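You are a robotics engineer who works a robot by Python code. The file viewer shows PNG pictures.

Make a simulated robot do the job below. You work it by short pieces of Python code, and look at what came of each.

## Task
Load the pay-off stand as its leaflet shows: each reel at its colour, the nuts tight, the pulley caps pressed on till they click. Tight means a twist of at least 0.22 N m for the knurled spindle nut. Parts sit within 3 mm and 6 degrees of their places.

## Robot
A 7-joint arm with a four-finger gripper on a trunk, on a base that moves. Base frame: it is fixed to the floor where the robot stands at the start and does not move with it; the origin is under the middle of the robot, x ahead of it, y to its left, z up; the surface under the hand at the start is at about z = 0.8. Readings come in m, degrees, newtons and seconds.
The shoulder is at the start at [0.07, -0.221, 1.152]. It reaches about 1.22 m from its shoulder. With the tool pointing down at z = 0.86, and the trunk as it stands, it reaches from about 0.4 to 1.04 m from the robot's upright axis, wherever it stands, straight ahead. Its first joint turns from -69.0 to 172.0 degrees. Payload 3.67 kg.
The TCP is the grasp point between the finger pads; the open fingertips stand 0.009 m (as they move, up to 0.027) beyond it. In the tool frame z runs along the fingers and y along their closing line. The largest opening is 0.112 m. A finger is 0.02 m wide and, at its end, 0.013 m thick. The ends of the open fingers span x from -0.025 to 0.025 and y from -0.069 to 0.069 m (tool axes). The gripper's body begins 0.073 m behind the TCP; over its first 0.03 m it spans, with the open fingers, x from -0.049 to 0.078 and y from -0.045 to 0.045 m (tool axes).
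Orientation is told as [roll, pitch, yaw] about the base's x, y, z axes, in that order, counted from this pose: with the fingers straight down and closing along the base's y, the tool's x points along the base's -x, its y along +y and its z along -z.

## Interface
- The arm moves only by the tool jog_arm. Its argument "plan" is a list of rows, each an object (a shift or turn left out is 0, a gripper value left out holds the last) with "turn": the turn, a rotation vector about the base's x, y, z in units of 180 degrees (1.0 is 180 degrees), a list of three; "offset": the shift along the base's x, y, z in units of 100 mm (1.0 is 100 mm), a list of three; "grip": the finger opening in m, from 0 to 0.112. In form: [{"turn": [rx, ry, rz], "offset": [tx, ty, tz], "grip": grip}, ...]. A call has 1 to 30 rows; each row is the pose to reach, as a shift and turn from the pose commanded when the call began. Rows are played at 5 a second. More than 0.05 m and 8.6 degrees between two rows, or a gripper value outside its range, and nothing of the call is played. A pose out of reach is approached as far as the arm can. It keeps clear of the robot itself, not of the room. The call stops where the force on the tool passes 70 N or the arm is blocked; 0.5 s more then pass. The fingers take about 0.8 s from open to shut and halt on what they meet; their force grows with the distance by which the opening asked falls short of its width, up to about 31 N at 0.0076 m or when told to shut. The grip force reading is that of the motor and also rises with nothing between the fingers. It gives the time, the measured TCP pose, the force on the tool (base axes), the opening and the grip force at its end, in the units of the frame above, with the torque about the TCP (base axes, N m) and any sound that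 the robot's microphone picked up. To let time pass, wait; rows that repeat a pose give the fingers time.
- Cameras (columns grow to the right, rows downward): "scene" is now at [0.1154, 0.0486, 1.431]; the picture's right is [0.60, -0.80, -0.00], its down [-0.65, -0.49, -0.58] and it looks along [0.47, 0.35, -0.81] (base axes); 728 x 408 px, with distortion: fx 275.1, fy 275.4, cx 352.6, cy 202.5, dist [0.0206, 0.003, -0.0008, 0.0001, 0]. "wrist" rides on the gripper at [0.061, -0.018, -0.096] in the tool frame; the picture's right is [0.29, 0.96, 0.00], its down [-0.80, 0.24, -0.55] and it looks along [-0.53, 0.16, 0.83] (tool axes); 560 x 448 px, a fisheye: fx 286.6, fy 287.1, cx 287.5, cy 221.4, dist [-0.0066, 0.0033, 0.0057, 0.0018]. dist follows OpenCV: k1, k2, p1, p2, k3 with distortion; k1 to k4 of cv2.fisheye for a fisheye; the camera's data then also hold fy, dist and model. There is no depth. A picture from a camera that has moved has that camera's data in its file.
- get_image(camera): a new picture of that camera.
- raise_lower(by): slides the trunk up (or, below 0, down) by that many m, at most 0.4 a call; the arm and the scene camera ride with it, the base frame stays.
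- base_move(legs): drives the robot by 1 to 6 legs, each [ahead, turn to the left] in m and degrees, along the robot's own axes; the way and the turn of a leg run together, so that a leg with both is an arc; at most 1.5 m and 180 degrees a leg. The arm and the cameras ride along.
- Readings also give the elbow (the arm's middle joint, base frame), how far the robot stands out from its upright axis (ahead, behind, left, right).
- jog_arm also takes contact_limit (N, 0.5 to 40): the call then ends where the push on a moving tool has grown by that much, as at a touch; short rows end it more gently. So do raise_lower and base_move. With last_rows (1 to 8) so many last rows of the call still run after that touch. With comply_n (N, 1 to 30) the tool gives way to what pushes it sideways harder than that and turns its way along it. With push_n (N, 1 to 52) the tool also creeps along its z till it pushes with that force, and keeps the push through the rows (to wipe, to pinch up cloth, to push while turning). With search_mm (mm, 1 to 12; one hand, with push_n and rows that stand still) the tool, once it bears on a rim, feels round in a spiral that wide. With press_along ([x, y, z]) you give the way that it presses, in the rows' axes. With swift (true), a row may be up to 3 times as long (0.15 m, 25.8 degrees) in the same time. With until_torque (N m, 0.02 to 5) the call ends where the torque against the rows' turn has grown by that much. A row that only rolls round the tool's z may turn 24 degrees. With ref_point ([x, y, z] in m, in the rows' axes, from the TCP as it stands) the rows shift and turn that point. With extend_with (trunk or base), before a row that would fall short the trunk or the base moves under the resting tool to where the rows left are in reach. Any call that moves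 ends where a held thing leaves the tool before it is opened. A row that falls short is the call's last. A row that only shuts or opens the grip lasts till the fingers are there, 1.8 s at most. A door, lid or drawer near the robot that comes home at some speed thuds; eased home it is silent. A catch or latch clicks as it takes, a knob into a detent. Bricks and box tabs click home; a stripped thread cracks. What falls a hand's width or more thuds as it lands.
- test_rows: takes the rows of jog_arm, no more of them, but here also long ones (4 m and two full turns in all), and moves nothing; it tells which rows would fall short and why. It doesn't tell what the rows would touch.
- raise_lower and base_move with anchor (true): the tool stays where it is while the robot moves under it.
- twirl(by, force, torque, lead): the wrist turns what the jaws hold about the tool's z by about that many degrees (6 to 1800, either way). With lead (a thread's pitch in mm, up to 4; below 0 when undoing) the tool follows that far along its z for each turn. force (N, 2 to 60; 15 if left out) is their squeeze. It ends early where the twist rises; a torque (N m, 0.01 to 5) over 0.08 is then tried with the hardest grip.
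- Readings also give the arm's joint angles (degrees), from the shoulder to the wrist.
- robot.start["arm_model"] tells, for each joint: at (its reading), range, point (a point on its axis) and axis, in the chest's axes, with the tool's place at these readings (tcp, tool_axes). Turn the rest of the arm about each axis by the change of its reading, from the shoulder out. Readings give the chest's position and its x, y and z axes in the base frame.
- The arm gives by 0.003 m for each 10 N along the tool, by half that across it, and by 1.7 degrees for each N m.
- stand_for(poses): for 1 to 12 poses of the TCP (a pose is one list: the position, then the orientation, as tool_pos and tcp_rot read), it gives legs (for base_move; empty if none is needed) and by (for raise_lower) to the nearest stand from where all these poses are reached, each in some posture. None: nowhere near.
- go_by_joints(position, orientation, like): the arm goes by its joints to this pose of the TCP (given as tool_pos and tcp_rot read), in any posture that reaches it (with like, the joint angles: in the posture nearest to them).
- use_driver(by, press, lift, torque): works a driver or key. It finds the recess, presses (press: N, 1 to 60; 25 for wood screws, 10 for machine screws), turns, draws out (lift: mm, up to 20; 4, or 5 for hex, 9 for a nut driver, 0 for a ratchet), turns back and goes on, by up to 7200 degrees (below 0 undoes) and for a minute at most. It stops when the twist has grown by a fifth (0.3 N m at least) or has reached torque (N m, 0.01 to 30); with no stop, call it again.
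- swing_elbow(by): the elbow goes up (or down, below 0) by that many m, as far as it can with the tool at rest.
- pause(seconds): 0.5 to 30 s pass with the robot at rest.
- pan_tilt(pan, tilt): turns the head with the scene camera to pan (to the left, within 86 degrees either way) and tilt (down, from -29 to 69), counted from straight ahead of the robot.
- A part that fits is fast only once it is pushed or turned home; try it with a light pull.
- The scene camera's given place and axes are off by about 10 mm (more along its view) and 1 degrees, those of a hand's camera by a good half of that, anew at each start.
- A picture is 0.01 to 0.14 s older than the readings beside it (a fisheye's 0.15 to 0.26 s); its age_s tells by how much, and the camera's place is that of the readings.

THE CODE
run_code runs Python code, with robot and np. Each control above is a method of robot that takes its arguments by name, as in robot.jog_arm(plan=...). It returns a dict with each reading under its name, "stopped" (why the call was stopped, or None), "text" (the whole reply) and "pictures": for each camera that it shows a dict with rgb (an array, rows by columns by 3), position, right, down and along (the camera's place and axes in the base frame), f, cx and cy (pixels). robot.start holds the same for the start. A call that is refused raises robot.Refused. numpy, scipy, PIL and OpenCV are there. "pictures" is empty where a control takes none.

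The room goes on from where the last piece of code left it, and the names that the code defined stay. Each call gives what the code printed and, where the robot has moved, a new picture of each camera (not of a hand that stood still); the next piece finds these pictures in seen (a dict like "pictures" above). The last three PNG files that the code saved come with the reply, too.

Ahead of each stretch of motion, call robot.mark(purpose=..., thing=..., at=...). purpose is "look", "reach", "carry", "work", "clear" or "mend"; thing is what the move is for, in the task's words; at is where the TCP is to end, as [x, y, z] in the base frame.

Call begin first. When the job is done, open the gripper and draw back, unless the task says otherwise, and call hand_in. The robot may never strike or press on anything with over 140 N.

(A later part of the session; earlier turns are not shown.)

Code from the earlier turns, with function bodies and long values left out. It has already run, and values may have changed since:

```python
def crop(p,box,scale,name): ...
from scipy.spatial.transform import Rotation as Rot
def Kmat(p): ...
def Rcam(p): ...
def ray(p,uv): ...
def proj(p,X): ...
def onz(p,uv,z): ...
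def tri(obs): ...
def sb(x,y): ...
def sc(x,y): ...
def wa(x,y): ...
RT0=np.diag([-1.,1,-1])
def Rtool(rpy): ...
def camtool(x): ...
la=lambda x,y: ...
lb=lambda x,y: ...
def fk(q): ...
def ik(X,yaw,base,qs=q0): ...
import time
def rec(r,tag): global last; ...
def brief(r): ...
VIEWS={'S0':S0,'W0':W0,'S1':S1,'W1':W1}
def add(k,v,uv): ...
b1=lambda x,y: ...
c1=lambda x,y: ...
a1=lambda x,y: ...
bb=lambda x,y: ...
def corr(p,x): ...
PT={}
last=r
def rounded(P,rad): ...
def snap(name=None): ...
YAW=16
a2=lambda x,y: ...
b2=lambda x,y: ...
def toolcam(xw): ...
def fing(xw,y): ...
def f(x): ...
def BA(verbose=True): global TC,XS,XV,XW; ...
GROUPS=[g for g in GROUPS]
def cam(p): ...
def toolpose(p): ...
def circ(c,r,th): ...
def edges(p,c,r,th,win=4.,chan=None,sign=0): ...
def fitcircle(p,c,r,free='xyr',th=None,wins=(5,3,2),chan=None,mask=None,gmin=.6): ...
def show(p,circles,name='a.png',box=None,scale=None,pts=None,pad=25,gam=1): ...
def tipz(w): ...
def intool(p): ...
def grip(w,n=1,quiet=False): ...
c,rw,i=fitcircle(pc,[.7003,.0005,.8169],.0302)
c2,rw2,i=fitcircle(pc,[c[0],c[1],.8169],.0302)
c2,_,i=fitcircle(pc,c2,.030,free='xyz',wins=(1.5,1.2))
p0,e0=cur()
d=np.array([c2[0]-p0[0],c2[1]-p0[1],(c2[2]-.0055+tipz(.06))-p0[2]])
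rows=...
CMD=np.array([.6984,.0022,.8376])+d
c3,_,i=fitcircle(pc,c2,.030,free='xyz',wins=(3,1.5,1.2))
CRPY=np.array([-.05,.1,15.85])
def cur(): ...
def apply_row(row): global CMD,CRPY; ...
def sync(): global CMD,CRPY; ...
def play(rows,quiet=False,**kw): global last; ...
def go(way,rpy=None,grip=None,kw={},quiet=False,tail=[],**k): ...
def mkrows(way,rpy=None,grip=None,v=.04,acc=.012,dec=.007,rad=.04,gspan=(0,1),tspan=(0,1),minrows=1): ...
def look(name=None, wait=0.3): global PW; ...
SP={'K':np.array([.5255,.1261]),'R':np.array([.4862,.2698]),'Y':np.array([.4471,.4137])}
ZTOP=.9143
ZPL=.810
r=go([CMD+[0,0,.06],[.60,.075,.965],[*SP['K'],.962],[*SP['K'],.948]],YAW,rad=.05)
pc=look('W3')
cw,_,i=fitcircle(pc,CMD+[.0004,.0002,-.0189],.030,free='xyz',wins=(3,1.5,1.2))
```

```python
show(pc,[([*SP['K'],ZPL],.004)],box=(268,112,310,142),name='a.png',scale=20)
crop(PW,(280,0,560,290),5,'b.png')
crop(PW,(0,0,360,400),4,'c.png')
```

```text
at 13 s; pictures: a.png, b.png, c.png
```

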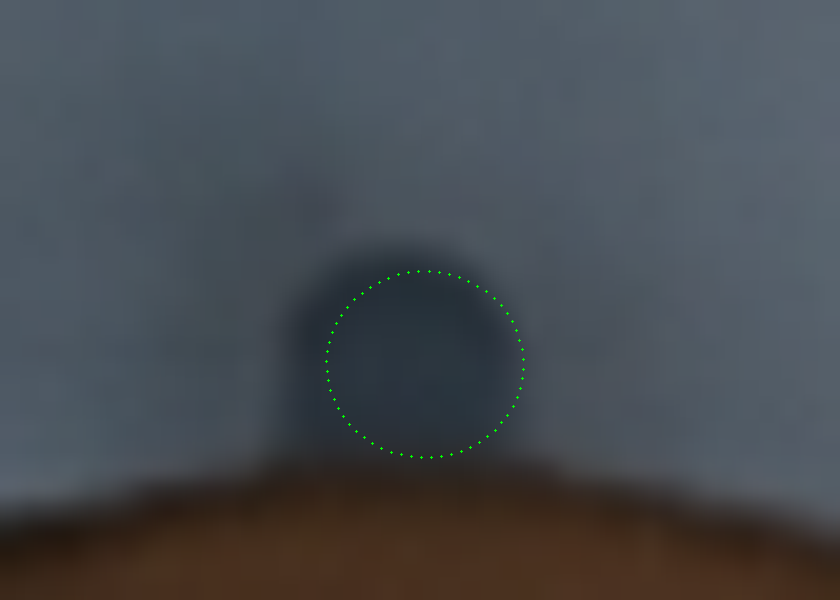

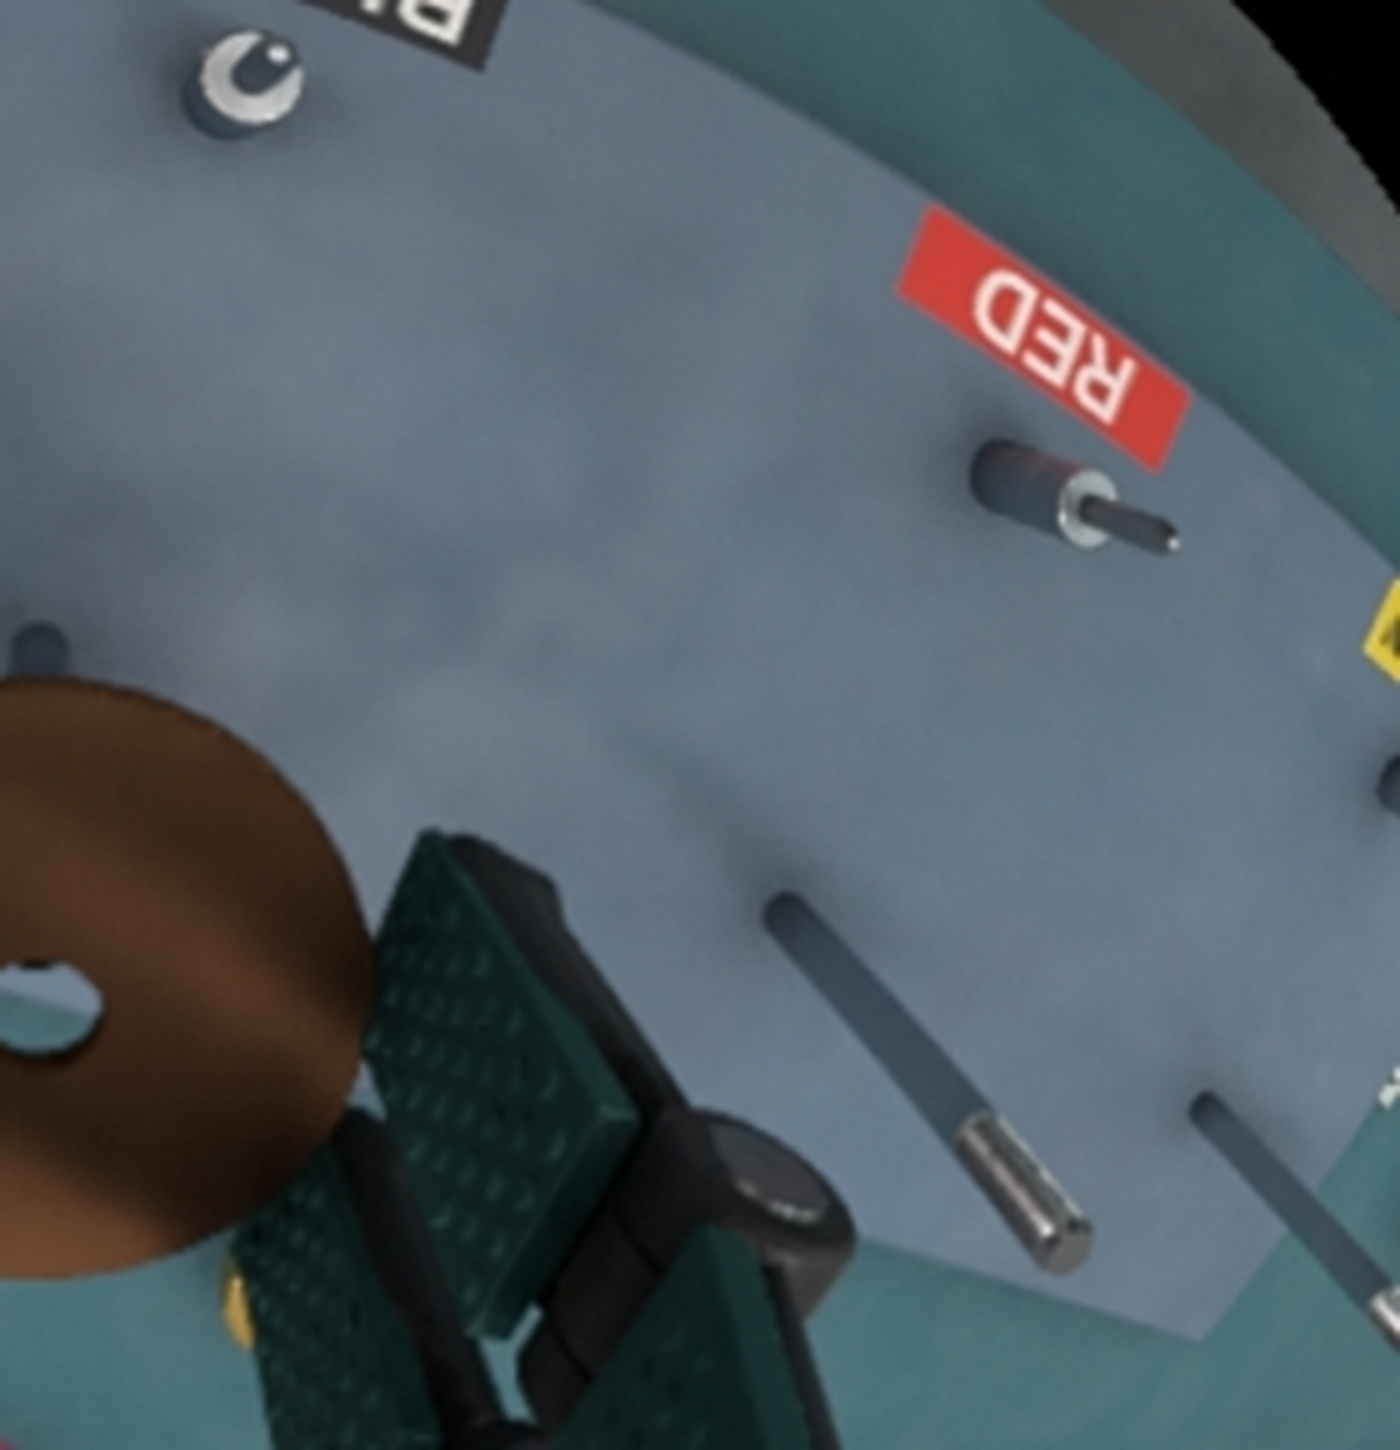

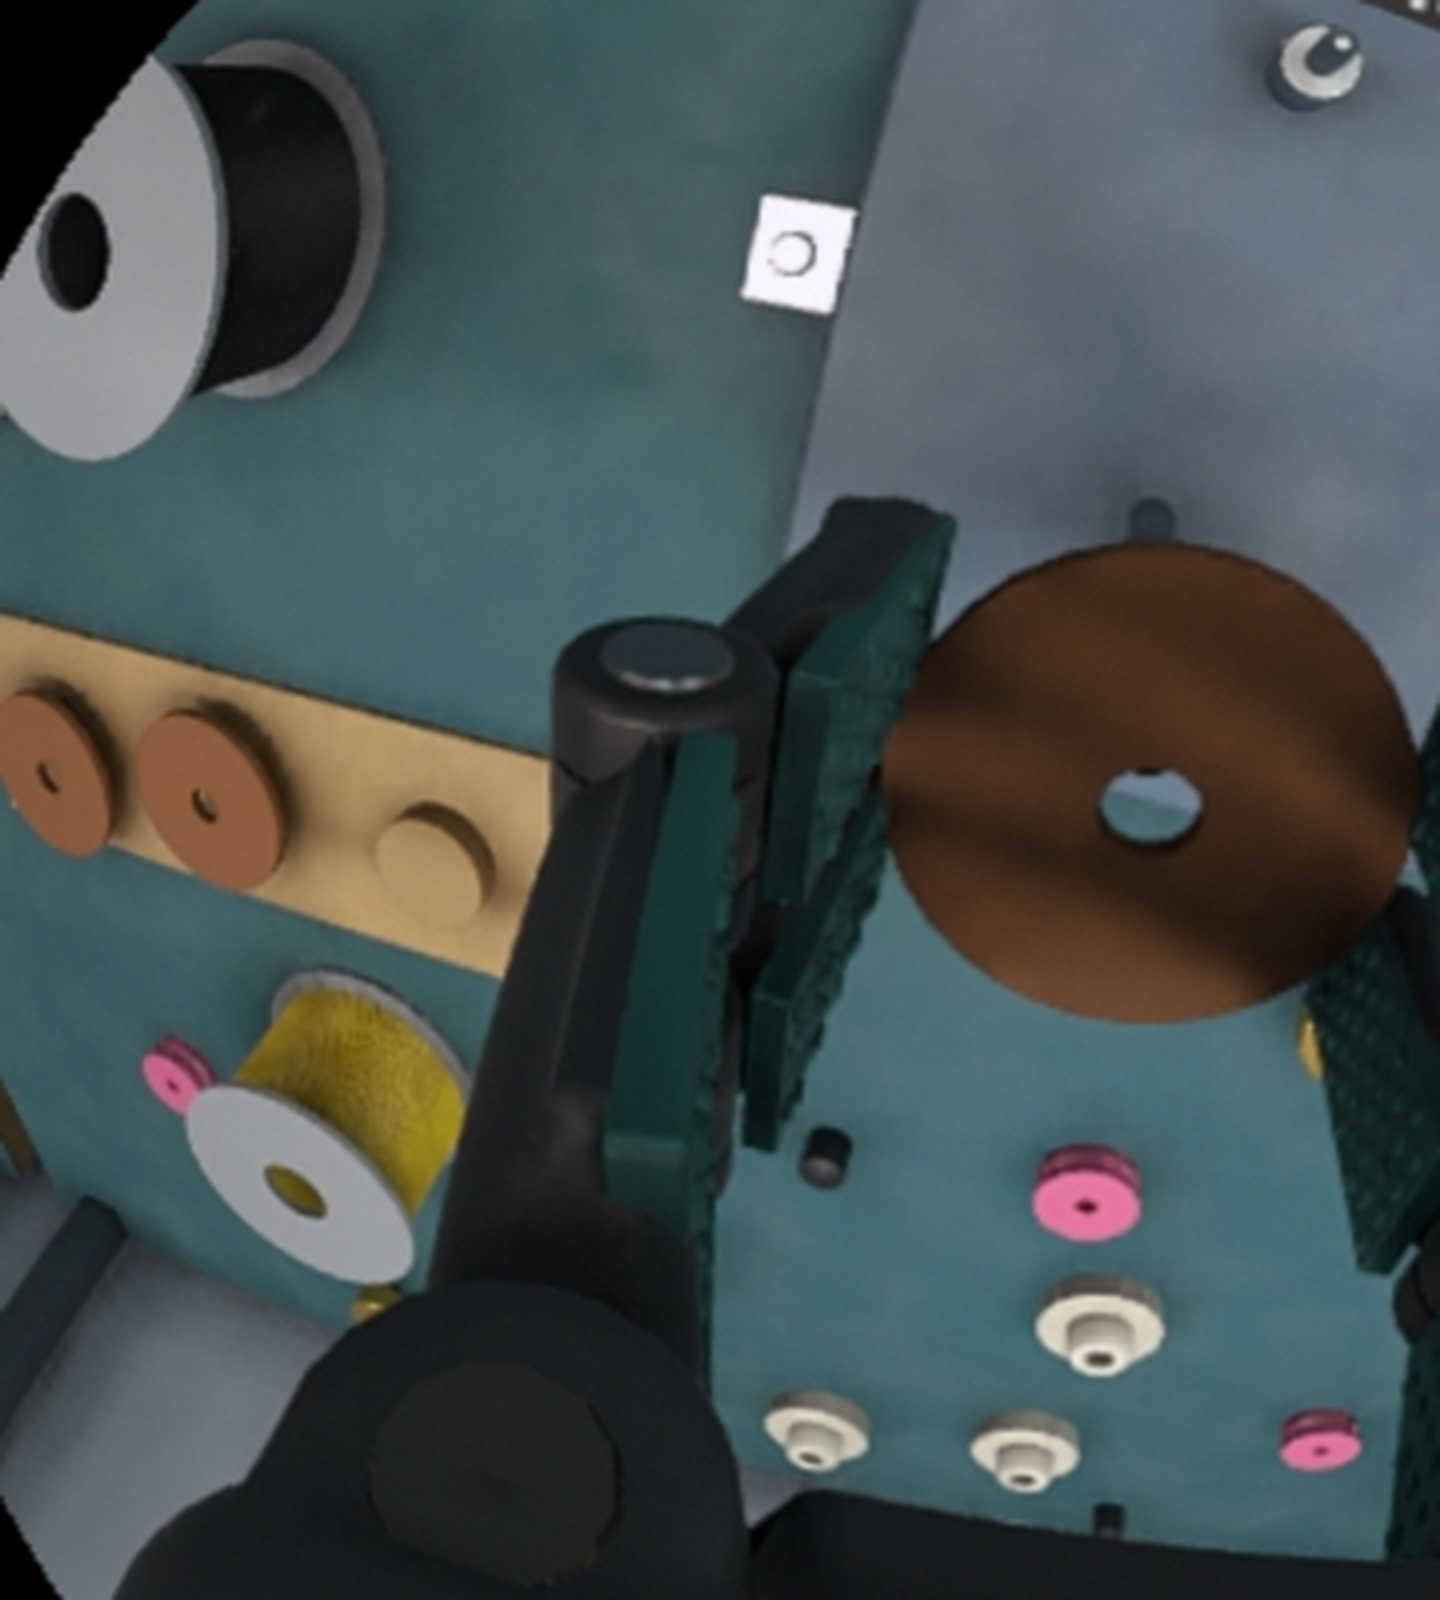

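```python
b3=lambda x,y:(280+x/5-.5,y/5-.5); c3_=lambda x,y:(x/4-.5,y/4-.5)
for k,uv in dict(pinK_top=b3(279,53),pinR_top=b3(1174,544),spR_top=b3(1068,1248),spR_base=b3(786,913),spY_base=b3(1205,1107),plate_d=b3(1204,1340),red1=b3(931,206),red2=b3(896,291),red3=b3(1158,473),red4=b3(1192,394),shK=b3(252,78),shR=b3(1090,509),
  spK_base=(268+405/20-.5,112+358/20-.5),tab=c3_(791,254),reelK=c3_(74,253),washerB=c3_(204,803),washerC=c3_(49,777),pink1=c3_(174,1086),reelY=c3_(296,1190),cap1=c3_(825,1170),pink2=c3_(1087,1206),lc1=c3_(1100,1359),lc2=c3_(1023,1479),lc3=c3_(812,1458),pink3=c3_(1320,1451)).items(): add(k,'W3',uv)
for k,uv in dict(red1=c1(360,48),red2=c1(323,98),red3=c1(530,261),red4=c1(568,212),shR=c1(412,229)).items(): add(k,'W1',uv)
add('shK','W0',wa(1196,99))
GROUPS+= [['red1','red2','red3','red4']]
BA()
def place(v):
    # tool pose in the map for a view in the fit
    q=corr(VIEWS[v],XW+XV[v]);R=Rcam(q)@Rcam(TC).T;return q['position']-R@TC['position'],R,q
p3,R3,q3=place('W3');print('tool in map',p3,Rot.from_matrix(R3@RT0.T).as_euler('xyz',degrees=True))
cw,_,i=fitcircle(q3,p3+[.0004,.0002,-.0189],.030,free='xyz',wins=(3,1.5,1.2));print('washer',cw,cw-p3)
ch,rh,i=fitcircle(q3,cw,.006,wins=(2,1.5),th=np.radians(np.linspace(110,310,40)));print('hole',ch,rh)
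show(q3,[(cw,.03),(ch,rh),(PT['spK_top'],.005)],box=(255,165,320,225))
```

```text
XW [-0.0017 -0.009   0.0009  0.0016 -0.0028  0.0068] sd [0.0019 0.0016 0.0014 0.0002 0.0003 0.0016] cam in tool [ 0.0608 -0.0168 -0.0904]
XS [ 0.0058  0.0127  0.0086  0.0132  0.0035 -0.0072] fingers [0.0247 0.0051 0.0564 0.009  0.0331 0.0237] cost 82.15050434539576 503
S0 [ 0.0001  0.0004  0.0001  0.0002 -0.     -0.0001]
W0 [-0.0002  0.0018  0.0005  0.0015  0.0004  0.    ]
S1 [ 0.0002  0.0002  0.0003  0.      0.0001 -0.0001]
W1 [-0.0001 -0.0004 -0.0004  0.0001 -0.0002  0.0006]
W2 [ 0.0008  0.0004 -0.0001 -0.0007 -0.0005  0.0002]
W3 [-0.0006 -0.0003 -0.      0.0002  0.0006 -0.001 ]
washerA [0.7005 0.0004 0.8163] max err 0.3
washerB [ 0.7224 -0.0775  0.8164] max err 0.3
washerC [ 0.7531 -0.151   0.8163] max err 0.3
reelK [ 0.5614 -0.1083  0.8582] max err 0.3
reelY [ 0.8183 -0.0108  0.8584] max err 0.3
ucone1 [ 0.629  -0.2037  0.8209] max err 0.1
ucone2 [0.8352 0.1047 0.8208] max err 0.2
pink1 [ 0.8868 -0.1008  0.8109] max err 0.2
nut1 [0.9791 0.009  0.8141] max err 0.3
nut2 [0.9181 0.1303 0.8142] max err 0.4
nut3 [0.611  0.2449 0.8142] max err 0.2
cap1 [0.7431 0.1443 0.8101] max err 0.2
spK_top [0.5255 0.126  0.9134] max err 0.4
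spK_base [0.5257 0.126  0.8097] max err 0.4
pinK_top [0.434  0.1014 0.8597] max err 0.7
pinK_base [0.4346 0.1005 0.8109] max err 0.2
pinR_top [0.395  0.2456 0.8598] max err 0.4
spR_base [0.4863 0.2691 0.8118] max err 0.5
plate_c [0.6061 0.0718 0.8091] max err 0.3
card1 [0.7317 0.0524 0.8024] max err 0.4
card2 [0.6553 0.0313 0.8024] max err 0.3
card3 [ 0.7208 -0.2096  0.8025] max err 0.2
card4 [ 0.7979 -0.1893  0.8026] max err 0.5
tab [0.5151 0.0326 0.8018] max err 0.6
spY_base [0.447  0.4135 0.8112] max err 0.5
pinY_base [0.3561 0.3892 0.8116] max err 0.7
reelR [0.2963 0.6722 0.8583] max err 0.2
ucone3 [0.3884 0.5756 0.8208] max err 0.1
lc1 [0.7695 0.258  0.8207] max err 0.3
lc2 [0.8698 0.2798 0.8207] max err 0.2
lc3 [0.9138 0.2027 0.8206] max err 0.2
pink2 [0.7106 0.2185 0.8108] max err 0.2
pink3 [0.7982 0.3787 0.8109] max err 0.1
cap2 [0.9141 0.3466 0.8101] max err 0.2
cap3 [ 0.4783 -0.174   0.8101] max err 0.1
spY_top [0.4469 0.4141 0.9132] max err 0.6
spR_top [0.4859 0.27   0.9132] max err 0.4
pinY_top [0.3554 0.389  0.8597] max err 0.5
plate_d [0.4885 0.4999 0.8096] max err 0.9
plate_a [0.3    0.4489 0.8093] max err 0.4
plate_b [0.4174 0.0201 0.8093] max err 0.3
leafBR [0.6818 0.4137 0.8034] max err 0.4
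leafBL [0.4519 0.7659 0.7989] max err 0.2
leafTR [0.7898 0.4861 1.0712] max err 0.0
leafTL [0.5643 0.8269 1.0703] max err 0.0
red1 [0.3692 0.2021 0.8104] max err 0.4
red2 [0.3859 0.2067 0.8103] max err 0.2
red3 [0.3675 0.2741 0.8102] max err 0.1
red4 [0.3502 0.2693 0.8103] max err 0.2
shK [0.4345 0.1013 0.8378] max err 0.1
shR [0.395  0.2453 0.8378] max err 0.1
tool in map [0.5253 0.1268 0.9482] [-0.1324  0.0414 15.8639]
washer [0.5254 0.1265 0.93  ] [ 0.     -0.0002 -0.0183]
hole [0.5249 0.1265 0.93  ] 0.005325259053231417
at 13 s; pictures: a.png
```

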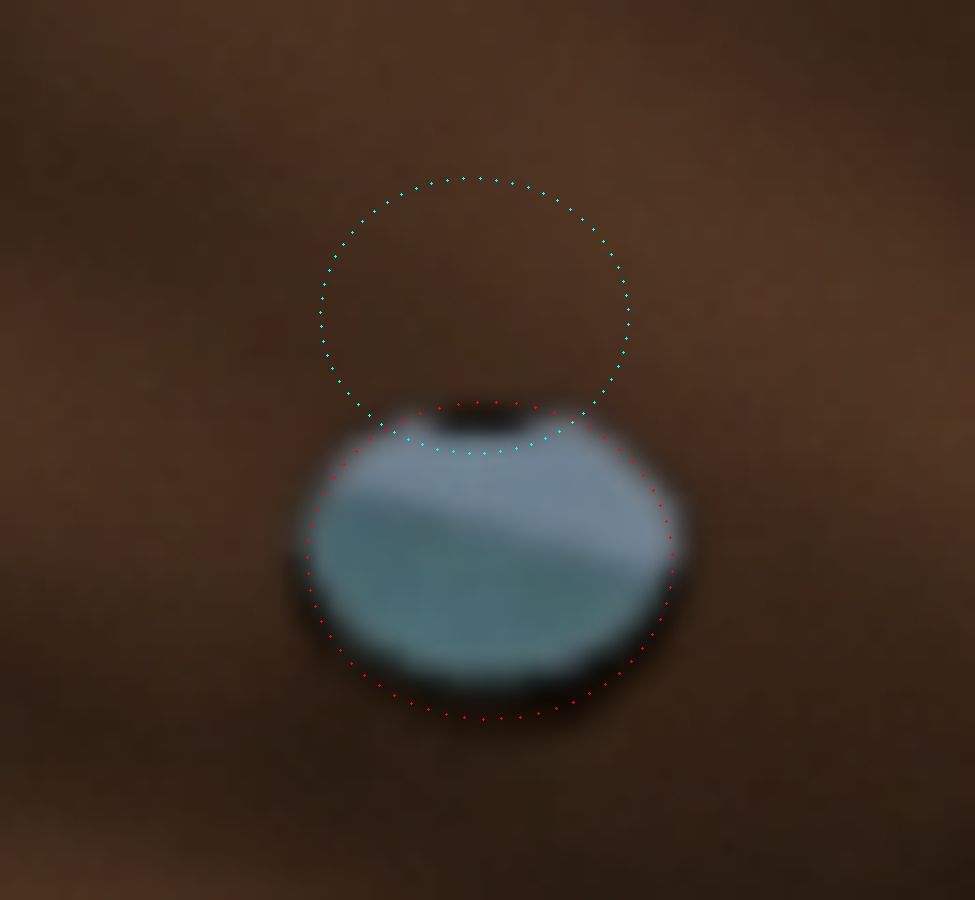

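```python
ct=intool(PW)
for uv in [(290,381),(240,376),(205,373),(330,386),(380,391),(125,321),(466,365),(125,370),(480,397),(147,164),(447,240)]:
    d=ray(ct,uv);o=ct['position']
    print(uv,[np.round(o+d*(x-o[0])/d[0],4).tolist() for x in (.032,.027,.02)])
crop(PW,(0,300,560,448),2.5,'a.png')
```

```text
(290, 381) [[0.032, -0.0081, -0.0768], [0.027, -0.0066, -0.0744], [0.02, -0.0046, -0.0711]]
(240, 376) [[0.032, -0.0137, -0.0771], [0.027, -0.0131, -0.0748], [0.02, -0.0124, -0.0716]]
(205, 373) [[0.032, -0.0173, -0.0776], [0.027, -0.0174, -0.0754], [0.02, -0.0176, -0.0722]]
(330, 386) [[0.032, -0.0034, -0.077], [0.027, -0.0011, -0.0746], [0.02, 0.0022, -0.0714]]
(380, 391) [[0.032, 0.0032, -0.0774], [0.027, 0.0067, -0.0752], [0.02, 0.0116, -0.072]]
(125, 321) [[0.032, -0.0276, -0.074], [0.027, -0.0295, -0.0711], [0.02, -0.0321, -0.0671]]
(466, 365) [[0.032, 0.0208, -0.0736], [0.027, 0.0273, -0.0707], [0.02, 0.0365, -0.0666]]
(125, 370) [[0.032, -0.0255, -0.0798], [0.027, -0.027, -0.0779], [0.02, -0.0291, -0.0753]]
(480, 397) [[0.032, 0.0213, -0.0796], [0.027, 0.0279, -0.0777], [0.02, 0.0372, -0.075]]
(147, 164) [[0.032, -0.0406, -0.0369], [0.027, -0.0447, -0.0276], [0.02, -0.0505, -0.0146]]
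(447, 240) [[0.032, 0.0361, -0.0355], [0.027, 0.0452, -0.026], [0.02, 0.0581, -0.0127]]
at 13 s; pictures: a.png
```

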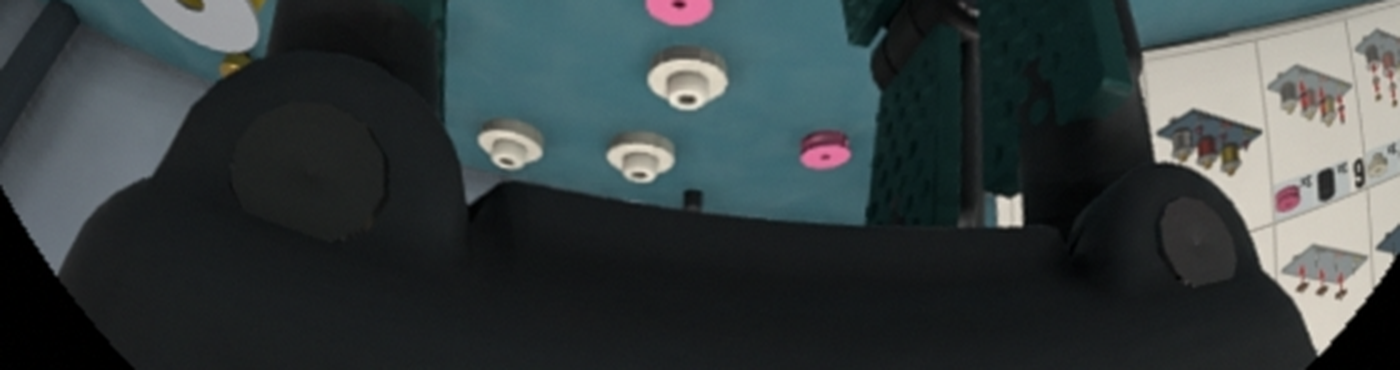

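```python
SP={k:PT['sp%s_top'%k][:2].copy() for k in 'KRY'};ZTOP=.9133;ZPL=.8097
d=np.r_[SP['K']-cw[:2],0];xy=(CMD+d)[:2];print(d)
r=go([[*xy,.943],[*xy,.922]],v=.005,acc=.005,dec=.01,rad=.003,kw=dict(contact_limit=4))
pc=look();print(pc['dev'])
cw2,_,i=fitcircle(pc,CMD+(cw-p3),.030,free='xyz',wins=(3,1.5,1.2));print(cw2-CMD,i['n'],i['med'])
show(pc,[(cw2,.03),([*SP['K'],ZTOP],.005)],box=(200,100,400,280))
```

```text
[ 0.0001 -0.0005  0.    ]
{'stopped': None, 'time': 14.6, 'tool_pos': [0.5248, 0.1247, 0.9225], 'tcp_rot': [-0.1, 0.1, 15.8], 'force': [-0.2, -0.9, -0.3], 'torque': [-0.01, 0.02, 0.01], 'gripper_width': 0.0567, 'finger_force': 10.8, 'joint angles': [148.8, 2.2, 4.5, 128.0, -11.8, -21.6, 30.6]}
   cmd [0.5256 0.1256 0.922 ] dev [-0.8491 -0.9018  0.5   ]
[-0.0007  0.0007 -0.002 ]
[-0.0002 -0.0003 -0.0182] 89 0.27
at 15 s; pictures: scene, wrist, a.png
```

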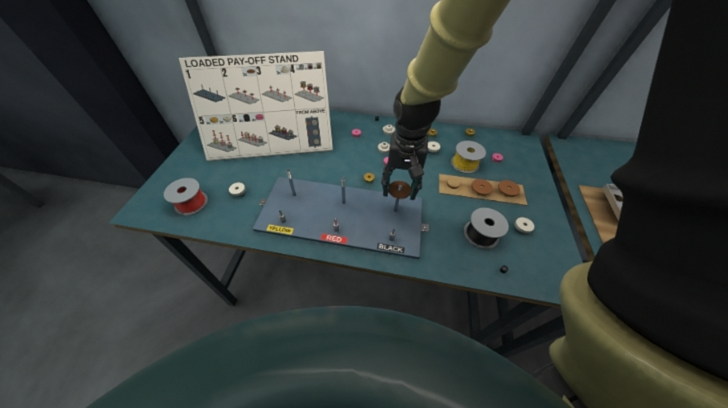

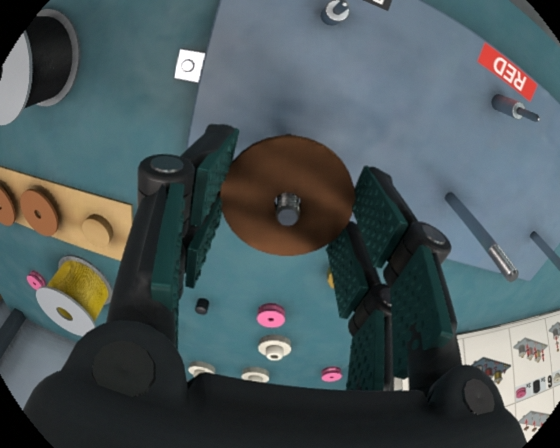

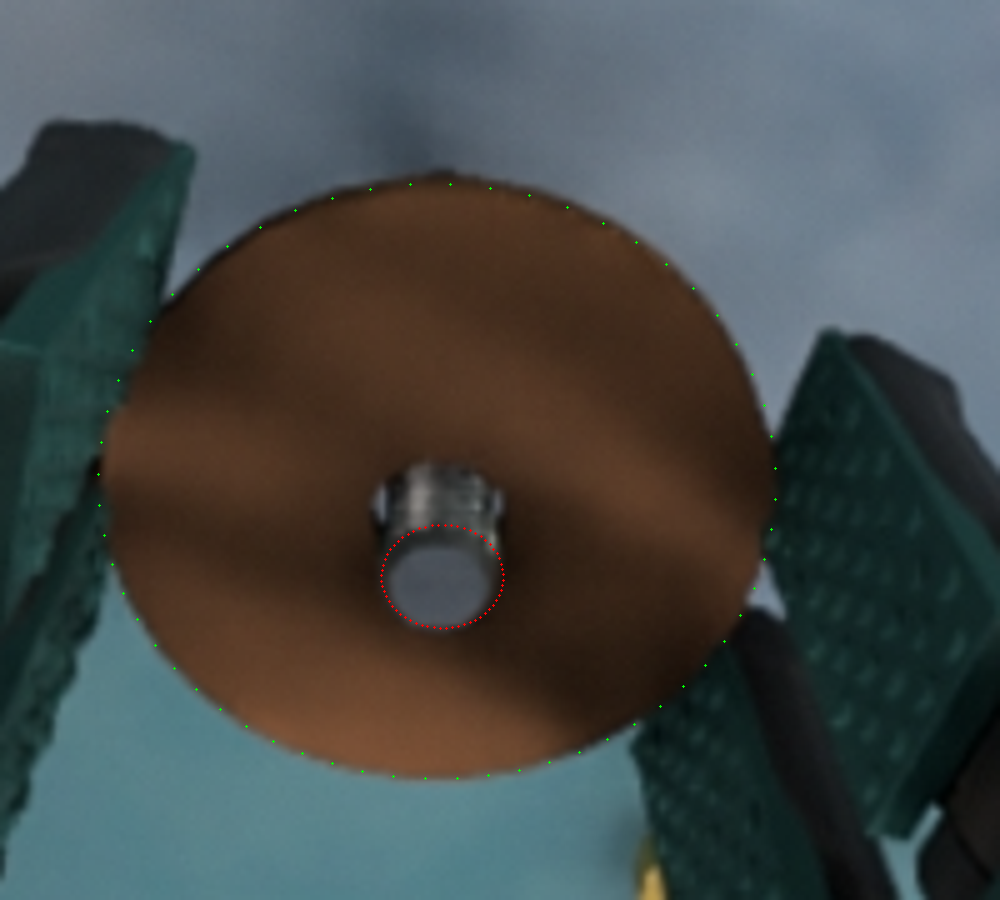

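```python
r=go([[*xy,.8455]],v=.02,acc=.01,dec=.008,tail=[.068,.068])
nv=np.array([np.cos(np.radians(YAW)),np.sin(np.radians(YAW)),0]);lv=np.array([-nv[1],nv[0],0])
pc=look();show(pc,[([*SP['K'],ZPL+.003],.03)],box=(200,100,400,400),name='a.png')
B=PT['washerB']
robot.mark(purpose='clear',thing='friction washer',at=(CMD+nv*.05+[0,0,.08]).tolist())
```

```text
{'stopped': None, 'time': 16.5, 'tool_pos': [0.5242, 0.1235, 0.8457], 'tcp_rot': [-0.1, 0.1, 15.8], 'force': [0.4, -0.7, 0.1], 'torque': [0.02, 0.02, 0.02], 'gripper_width': 0.0676, 'finger_force': 0.0, 'joint angles': [140.0, 0.5, 3.4, 127.1, -11.8, -13.4, 30.7]}
   cmd [0.5256 0.1256 0.8455] dev [-1.4491 -2.1018  0.2   ]
at 17 s; pictures: scene, wrist, a.png
```

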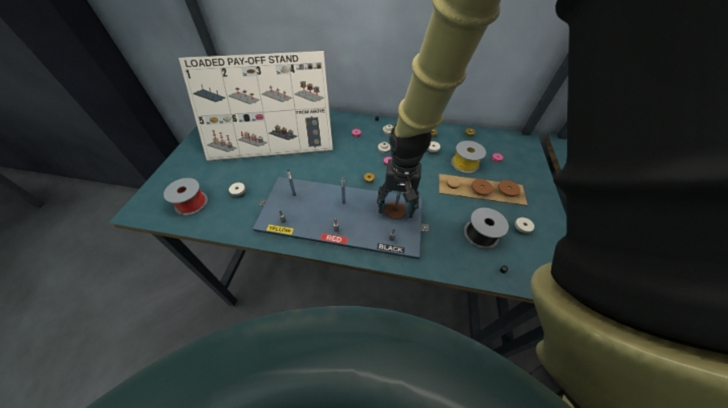

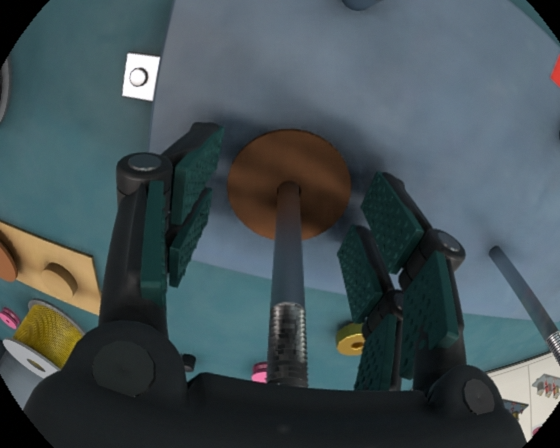

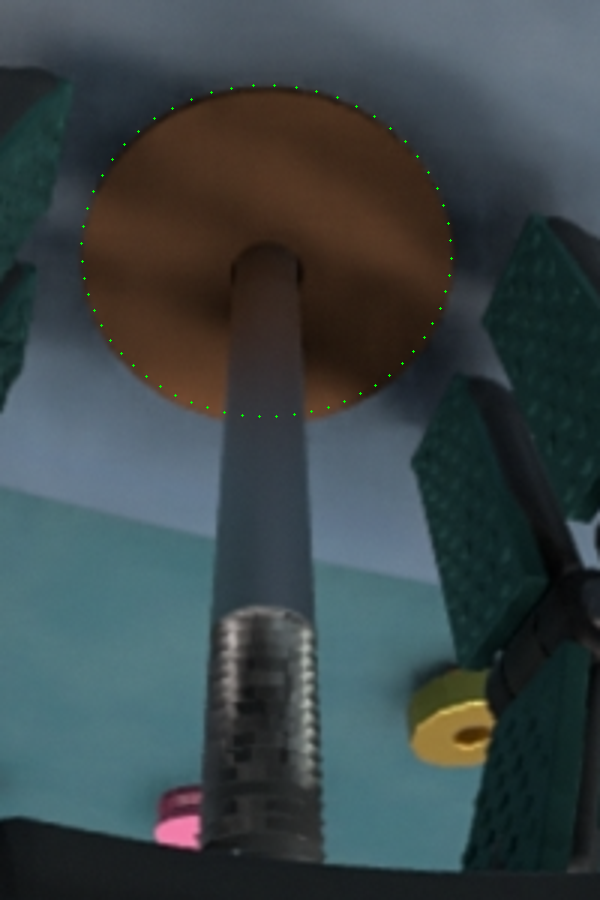

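```python
def pick_washer(P,via):
    robot.mark(purpose='reach',thing='friction washer',at=[P[0],P[1],.8355])
    r=go(via+[[P[0],P[1],.90],[P[0],P[1],.862]],YAW,rad=.04)
    pc=look(wait=.25)
    c,_,i=fitcircle(pc,[P[0],P[1],.8163],.030,free='xyz',wins=(4,1.5,1.2));print('washer',c,i['n'],i['med'])
    assert i['n']>60 and np.linalg.norm(c-[P[0],P[1],.8163])<.006
    z=.5*(c[2]+.8163)+.0188
    r=go([[c[0],c[1],z+.012],[c[0],c[1],z]],rad=.005,dec=.008,tail=[.061,.053,.053])
    pc=look(wait=.25)
    c,_,i=fitcircle(pc,CMD+[0,0,-.0187],.030,free='xyz',wins=(3,1.5,1.2));print('in hand',c-CMD,i['n'],i['med'])
    show(pc,[(c,.03)]);return c-CMD
off=pick_washer(PT['washerB'],[CMD+[0,0,.05],CMD+nv*.055+[0,0,.105]])
```

```text
{'stopped': None, 'time': 20.0, 'tool_pos': [0.7219, -0.0794, 0.8618], 'tcp_rot': [-0.1, 0.1, 15.8], 'force': [0.1, 0.1, 0.1], 'torque': [0.04, -0.01, 0.01], 'gripper_width': 0.0676, 'finger_force': 0.0, 'joint angles': [141.8, 24.2, -13.1, 112.3, -23.4, -26.3, 12.6]}
   cmd [ 0.7224 -0.0775  0.862 ] dev [-0.5454 -1.8785 -0.2   ]
washer [ 0.7223 -0.0765  0.8168] 90 0.22
{'stopped': None, 'time': 21.9, 'tool_pos': [0.7235, -0.0769, 0.8365], 'tcp_rot': [0.0, 0.3, 15.8], 'force': [-0.4, 0.2, 1.0], 'torque': [0.02, 0.01, -0.04], 'gripper_width': 0.0578, 'finger_force': 14.3, 'joint angles': [138.9, 24.5, -12.5, 111.6, -23.3, -24.4, 12.7]}
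   cmd [ 0.7223 -0.0765  0.8354] dev [ 1.2237 -0.3609  1.1387]
in hand [ 0.0001 -0.0001 -0.0203] 90 0.12
at 22 s; pictures: scene, wrist, a.png
```

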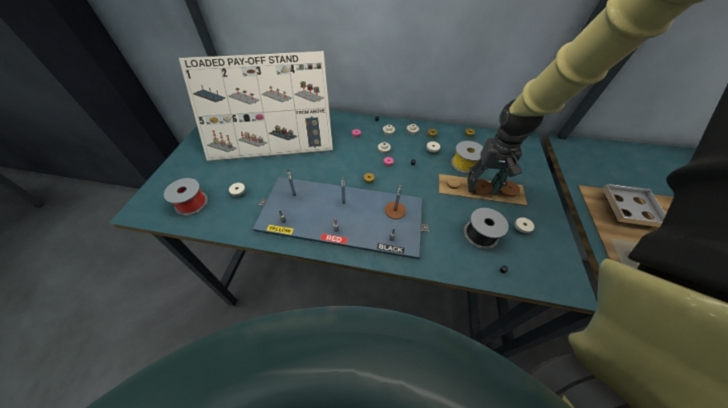

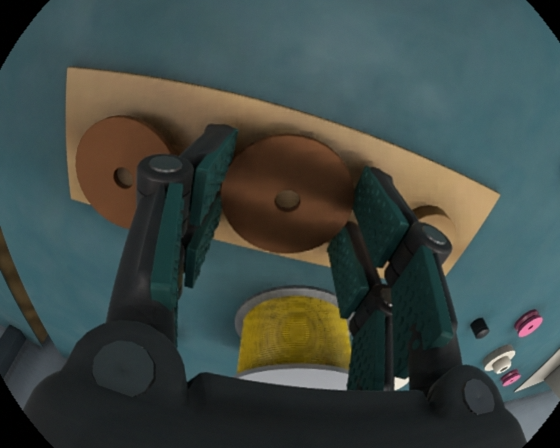

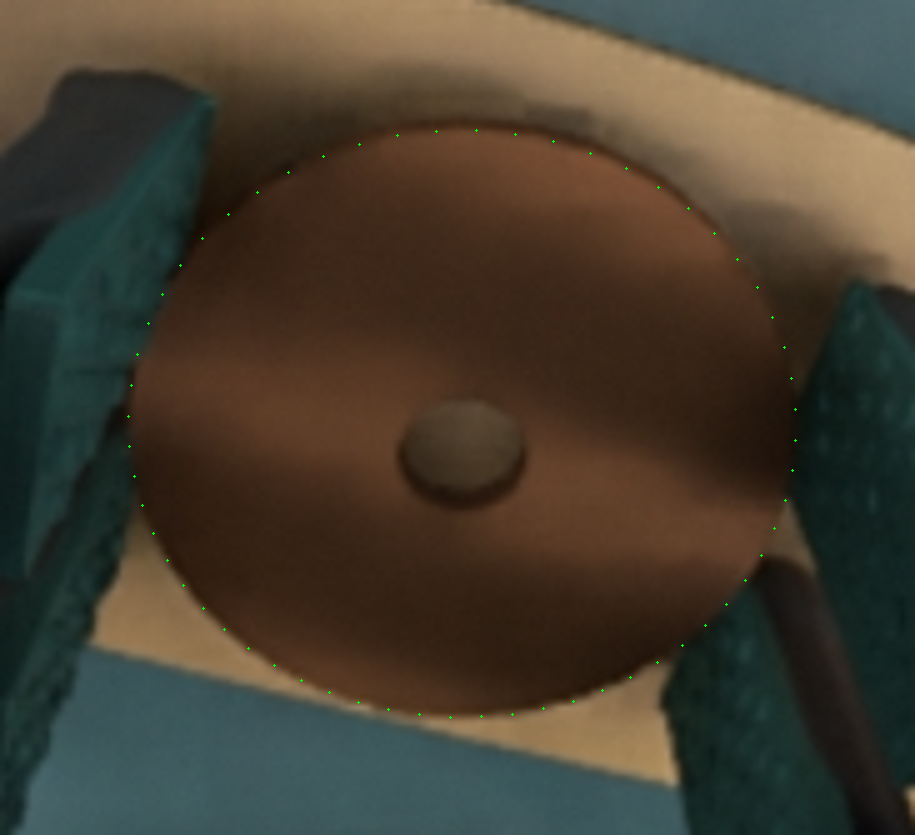

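```python
def fit_base(pc,xy,z,r,span=100):
    a=np.arctan2(*(pc['position'][:2]-xy)[::-1]);th=a+np.radians(np.linspace(-span,span,31))
    c,_,i=fitcircle(pc,[*xy,z],r,free='xy',th=th,wins=(3.5,2,1.5),chan=[-.577,-.577,-.577],gmin=.2);return c,i
def hover_washer(k,off,via,name):
    robot.mark(purpose='carry',thing='friction washer',at=[*SP[k],.8455])
    xy=SP[k]-off[:2]
    r=go(via+[[*xy,.966],[*xy,.949]],YAW,rad=.05)
    pc=look(name);print(pc['dev'],pc['rpy'])
    cw,_,i=fitcircle(pc,CMD+off,.030,free='xyz',wins=(3,1.5,1.2));print('in hand',cw-CMD,i['n'],i['med'])
    cb,i=fit_base(pc,SP[k],ZPL,.005);print('foot',cb,i['n'],i['med'],'foot-washer',(cb-cw)[:2]*1000)
    show(pc,[(cw,.03),(cb,.005),([*cb[:2],ZTOP],.0044)],box=(240,110,340,230))
    return pc,cw,cb
pc,cw,cb=hover_washer('R',off,[CMD+[0,0,.07],[.64,.06,.968]],'W4')
```

```text
{'stopped': None, 'time': 25.7, 'tool_pos': [0.4859, 0.2696, 0.9497], 'tcp_rot': [0.0, 0.3, 15.8], 'force': [-0.2, 0.2, -0.2], 'torque': [-0.03, 0.02, 0.03], 'gripper_width': 0.0578, 'finger_force': 14.8, 'joint angles': [148.4, -7.0, 15.5, 118.5, -4.6, -29.5, 37.9]}
   cmd [0.4859 0.2701 0.949 ] dev [ 0.0309 -0.4774  0.7   ]
[ 0.0005 -0.0002  0.0005] [ 0.0823  0.2324 15.9372]
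in hand [-0.0001 -0.0003 -0.02  ] 82 0.16
foot [0.4863 0.2711 0.8097] 31 0.14 foot-washer [0.6209 1.2796]
at 26 s; pictures: scene, wrist, a.png
```

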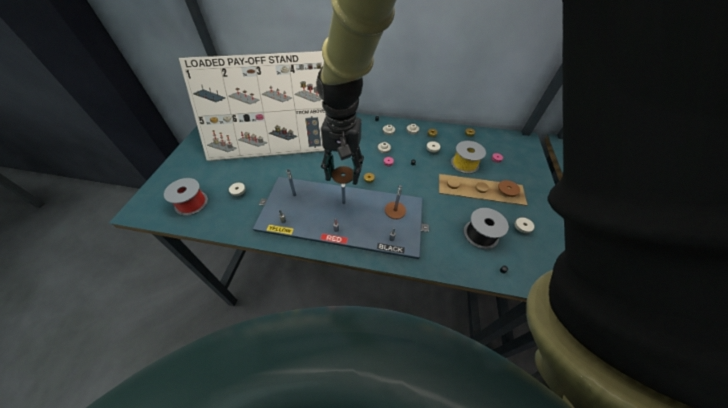

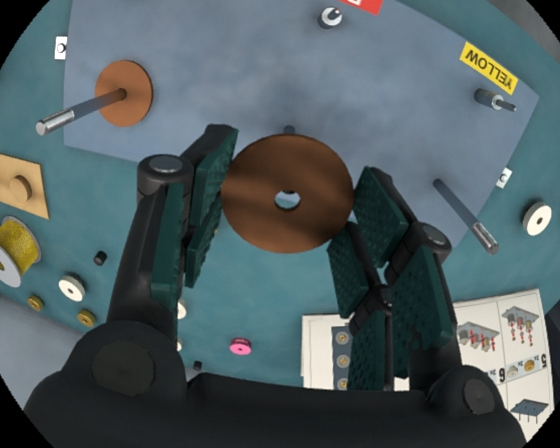

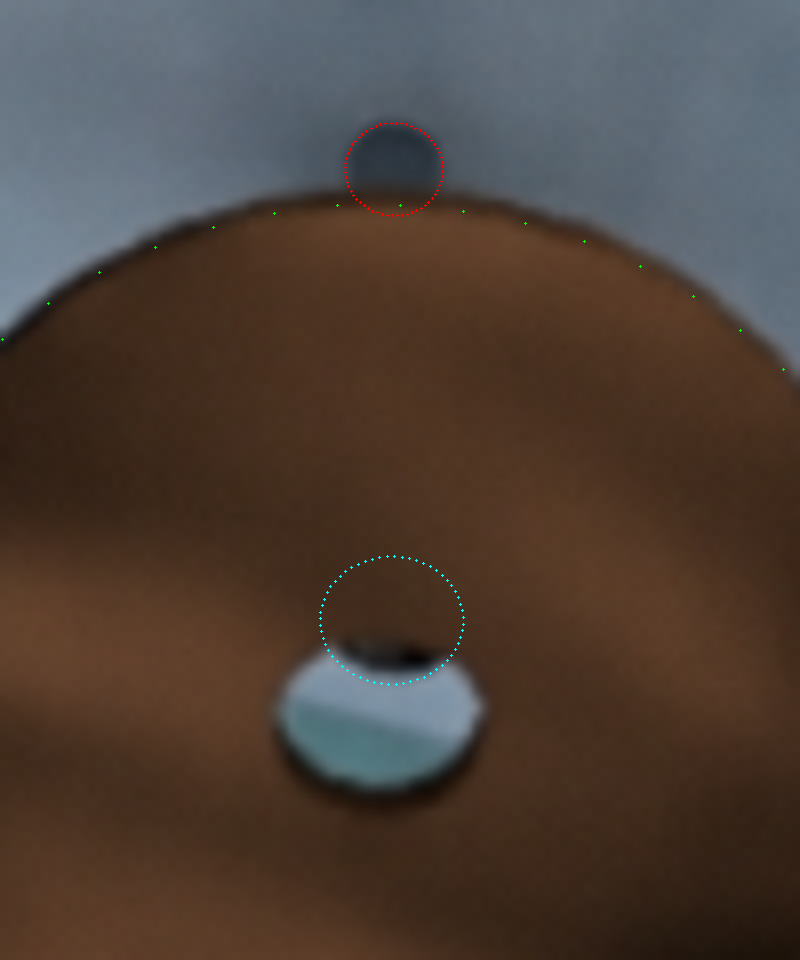

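```python
def drop_washer(d):
    xy=CMD[:2]+d
    r=go([[*xy,.944],[*xy,.924]],v=.005,acc=.005,dec=.01,rad=.003,kw=dict(contact_limit=4))
    if r['stopped']: return False
    pc=look(wait=.2)
    cw2,_,i=fitcircle(pc,CMD+off,.030,free='xyz',wins=(3,1.5,1.2));print(cw2-CMD,i['n'],i['med'])
    show(pc,[(cw2,.03),([*cw2[:2],ZTOP],.0044)],box=(240,150,340,240),name='b.png')
    if i['n']<70 or abs((cw2-CMD-off)[2])>.002: print('washer moved');return False
    r=go([[*xy,.8455]],v=.02,acc=.01,dec=.008,tail=[.068,.068]);return True
print(drop_washer(np.array([.00015,.0009])))
```

```text
{'stopped': None, 'time': 27.3, 'tool_pos': [0.4863, 0.2704, 0.9233], 'tcp_rot': [0.0, 0.3, 15.8], 'force': [0.5, -0.3, 0.6], 'torque': [0.0, 0.01, 0.0], 'gripper_width': 0.0578, 'finger_force': 14.8, 'joint angles': [145.9, -7.8, 15.1, 118.5, -4.6, -26.9, 37.9]}
   cmd [0.486 0.271 0.924] dev [ 0.2809 -0.5774 -0.7   ]
[-0.0006 -0.0007 -0.0195] 89 0.23
{'stopped': None, 'time': 29.2, 'tool_pos': [0.4864, 0.27, 0.8466], 'tcp_rot': [-0.1, 0.3, 15.8], 'force': [0.2, -0.8, -0.2], 'torque': [-0.01, -0.02, 0.01], 'gripper_width': 0.0684, 'finger_force': 0.1, 'joint angles': [138.1, -10.2, 13.4, 117.6, -4.5, -19.7, 37.9]}
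   cmd [0.486  0.271  0.8455] dev [ 0.3809 -0.9774  1.1   ]
True
at 29 s; pictures: scene, wrist, b.png
```

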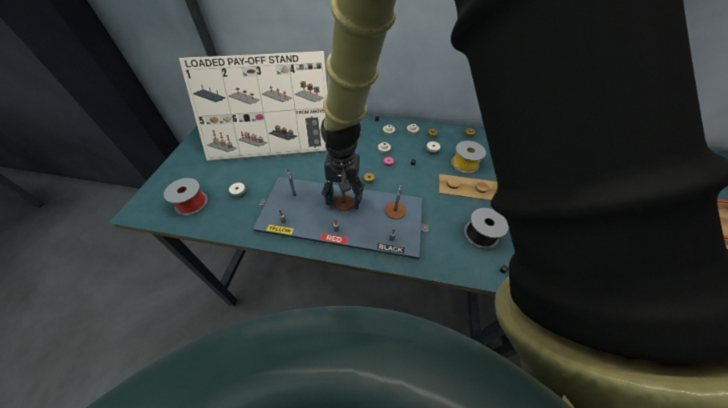

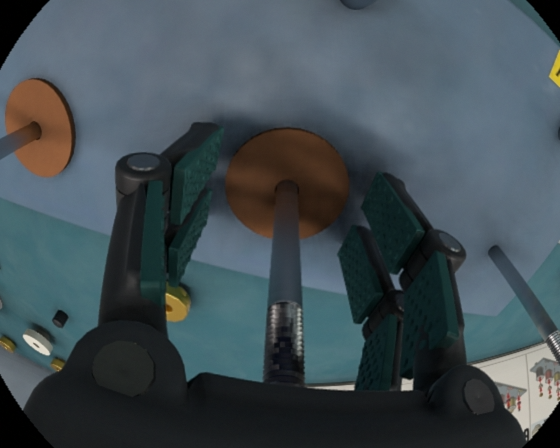

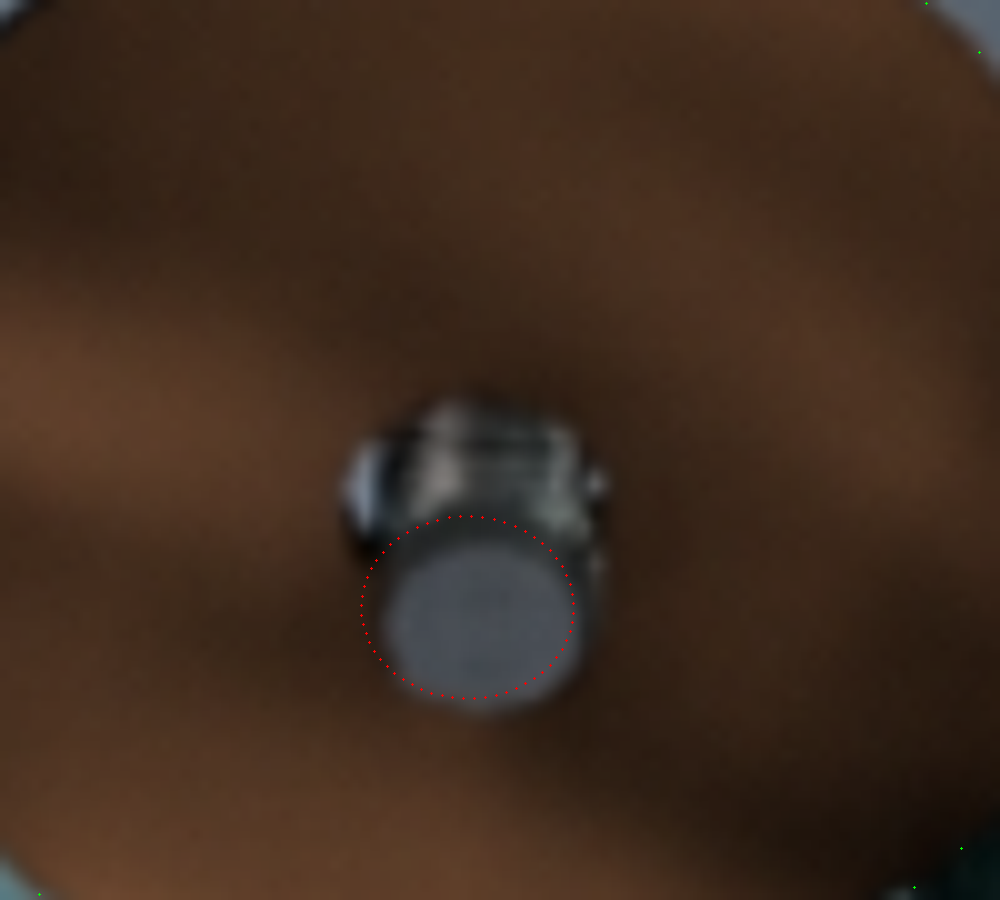

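```python
robot.mark(purpose='clear',thing='friction washer',at=(CMD+nv*.05+[0,0,.1]).tolist())
off=pick_washer(PT['washerC'],[CMD+[0,0,.05],CMD+nv*.06+[0,0,.11],[.68,.02,.94]])
```

```text
{'stopped': None, 'time': 33.5, 'tool_pos': [0.7534, -0.1518, 0.8607], 'tcp_rot': [-0.1, 0.3, 15.8], 'force': [-0.3, 0.0, 0.8], 'torque': [0.02, 0.02, 0.0], 'gripper_width': 0.0684, 'finger_force': 0.1, 'joint angles': [143.4, 30.3, -17.3, 108.6, -25.9, -29.2, 7.4]}
   cmd [ 0.7531 -0.151   0.862 ] dev [ 0.345  -0.7806 -1.3   ]
washer [ 0.7529 -0.1501  0.8157] 89 0.12
{'stopped': None, 'time': 35.5, 'tool_pos': [0.7527, -0.1511, 0.8348], 'tcp_rot': [0.0, 0.4, 15.8], 'force': [0.4, 0.7, 0.2], 'torque': [0.0, -0.01, 0.01], 'gripper_width': 0.0565, 'finger_force': 12.1, 'joint angles': [140.5, 30.9, -16.6, 108.1, -25.9, -27.0, 7.4]}
   cmd [ 0.7529 -0.1501  0.8348] dev [-0.2223 -1.0345 -0.0174]
in hand [ 0.0005  0.0003 -0.0183] 89 0.16
at 35 s; pictures: scene, wrist, a.png
```

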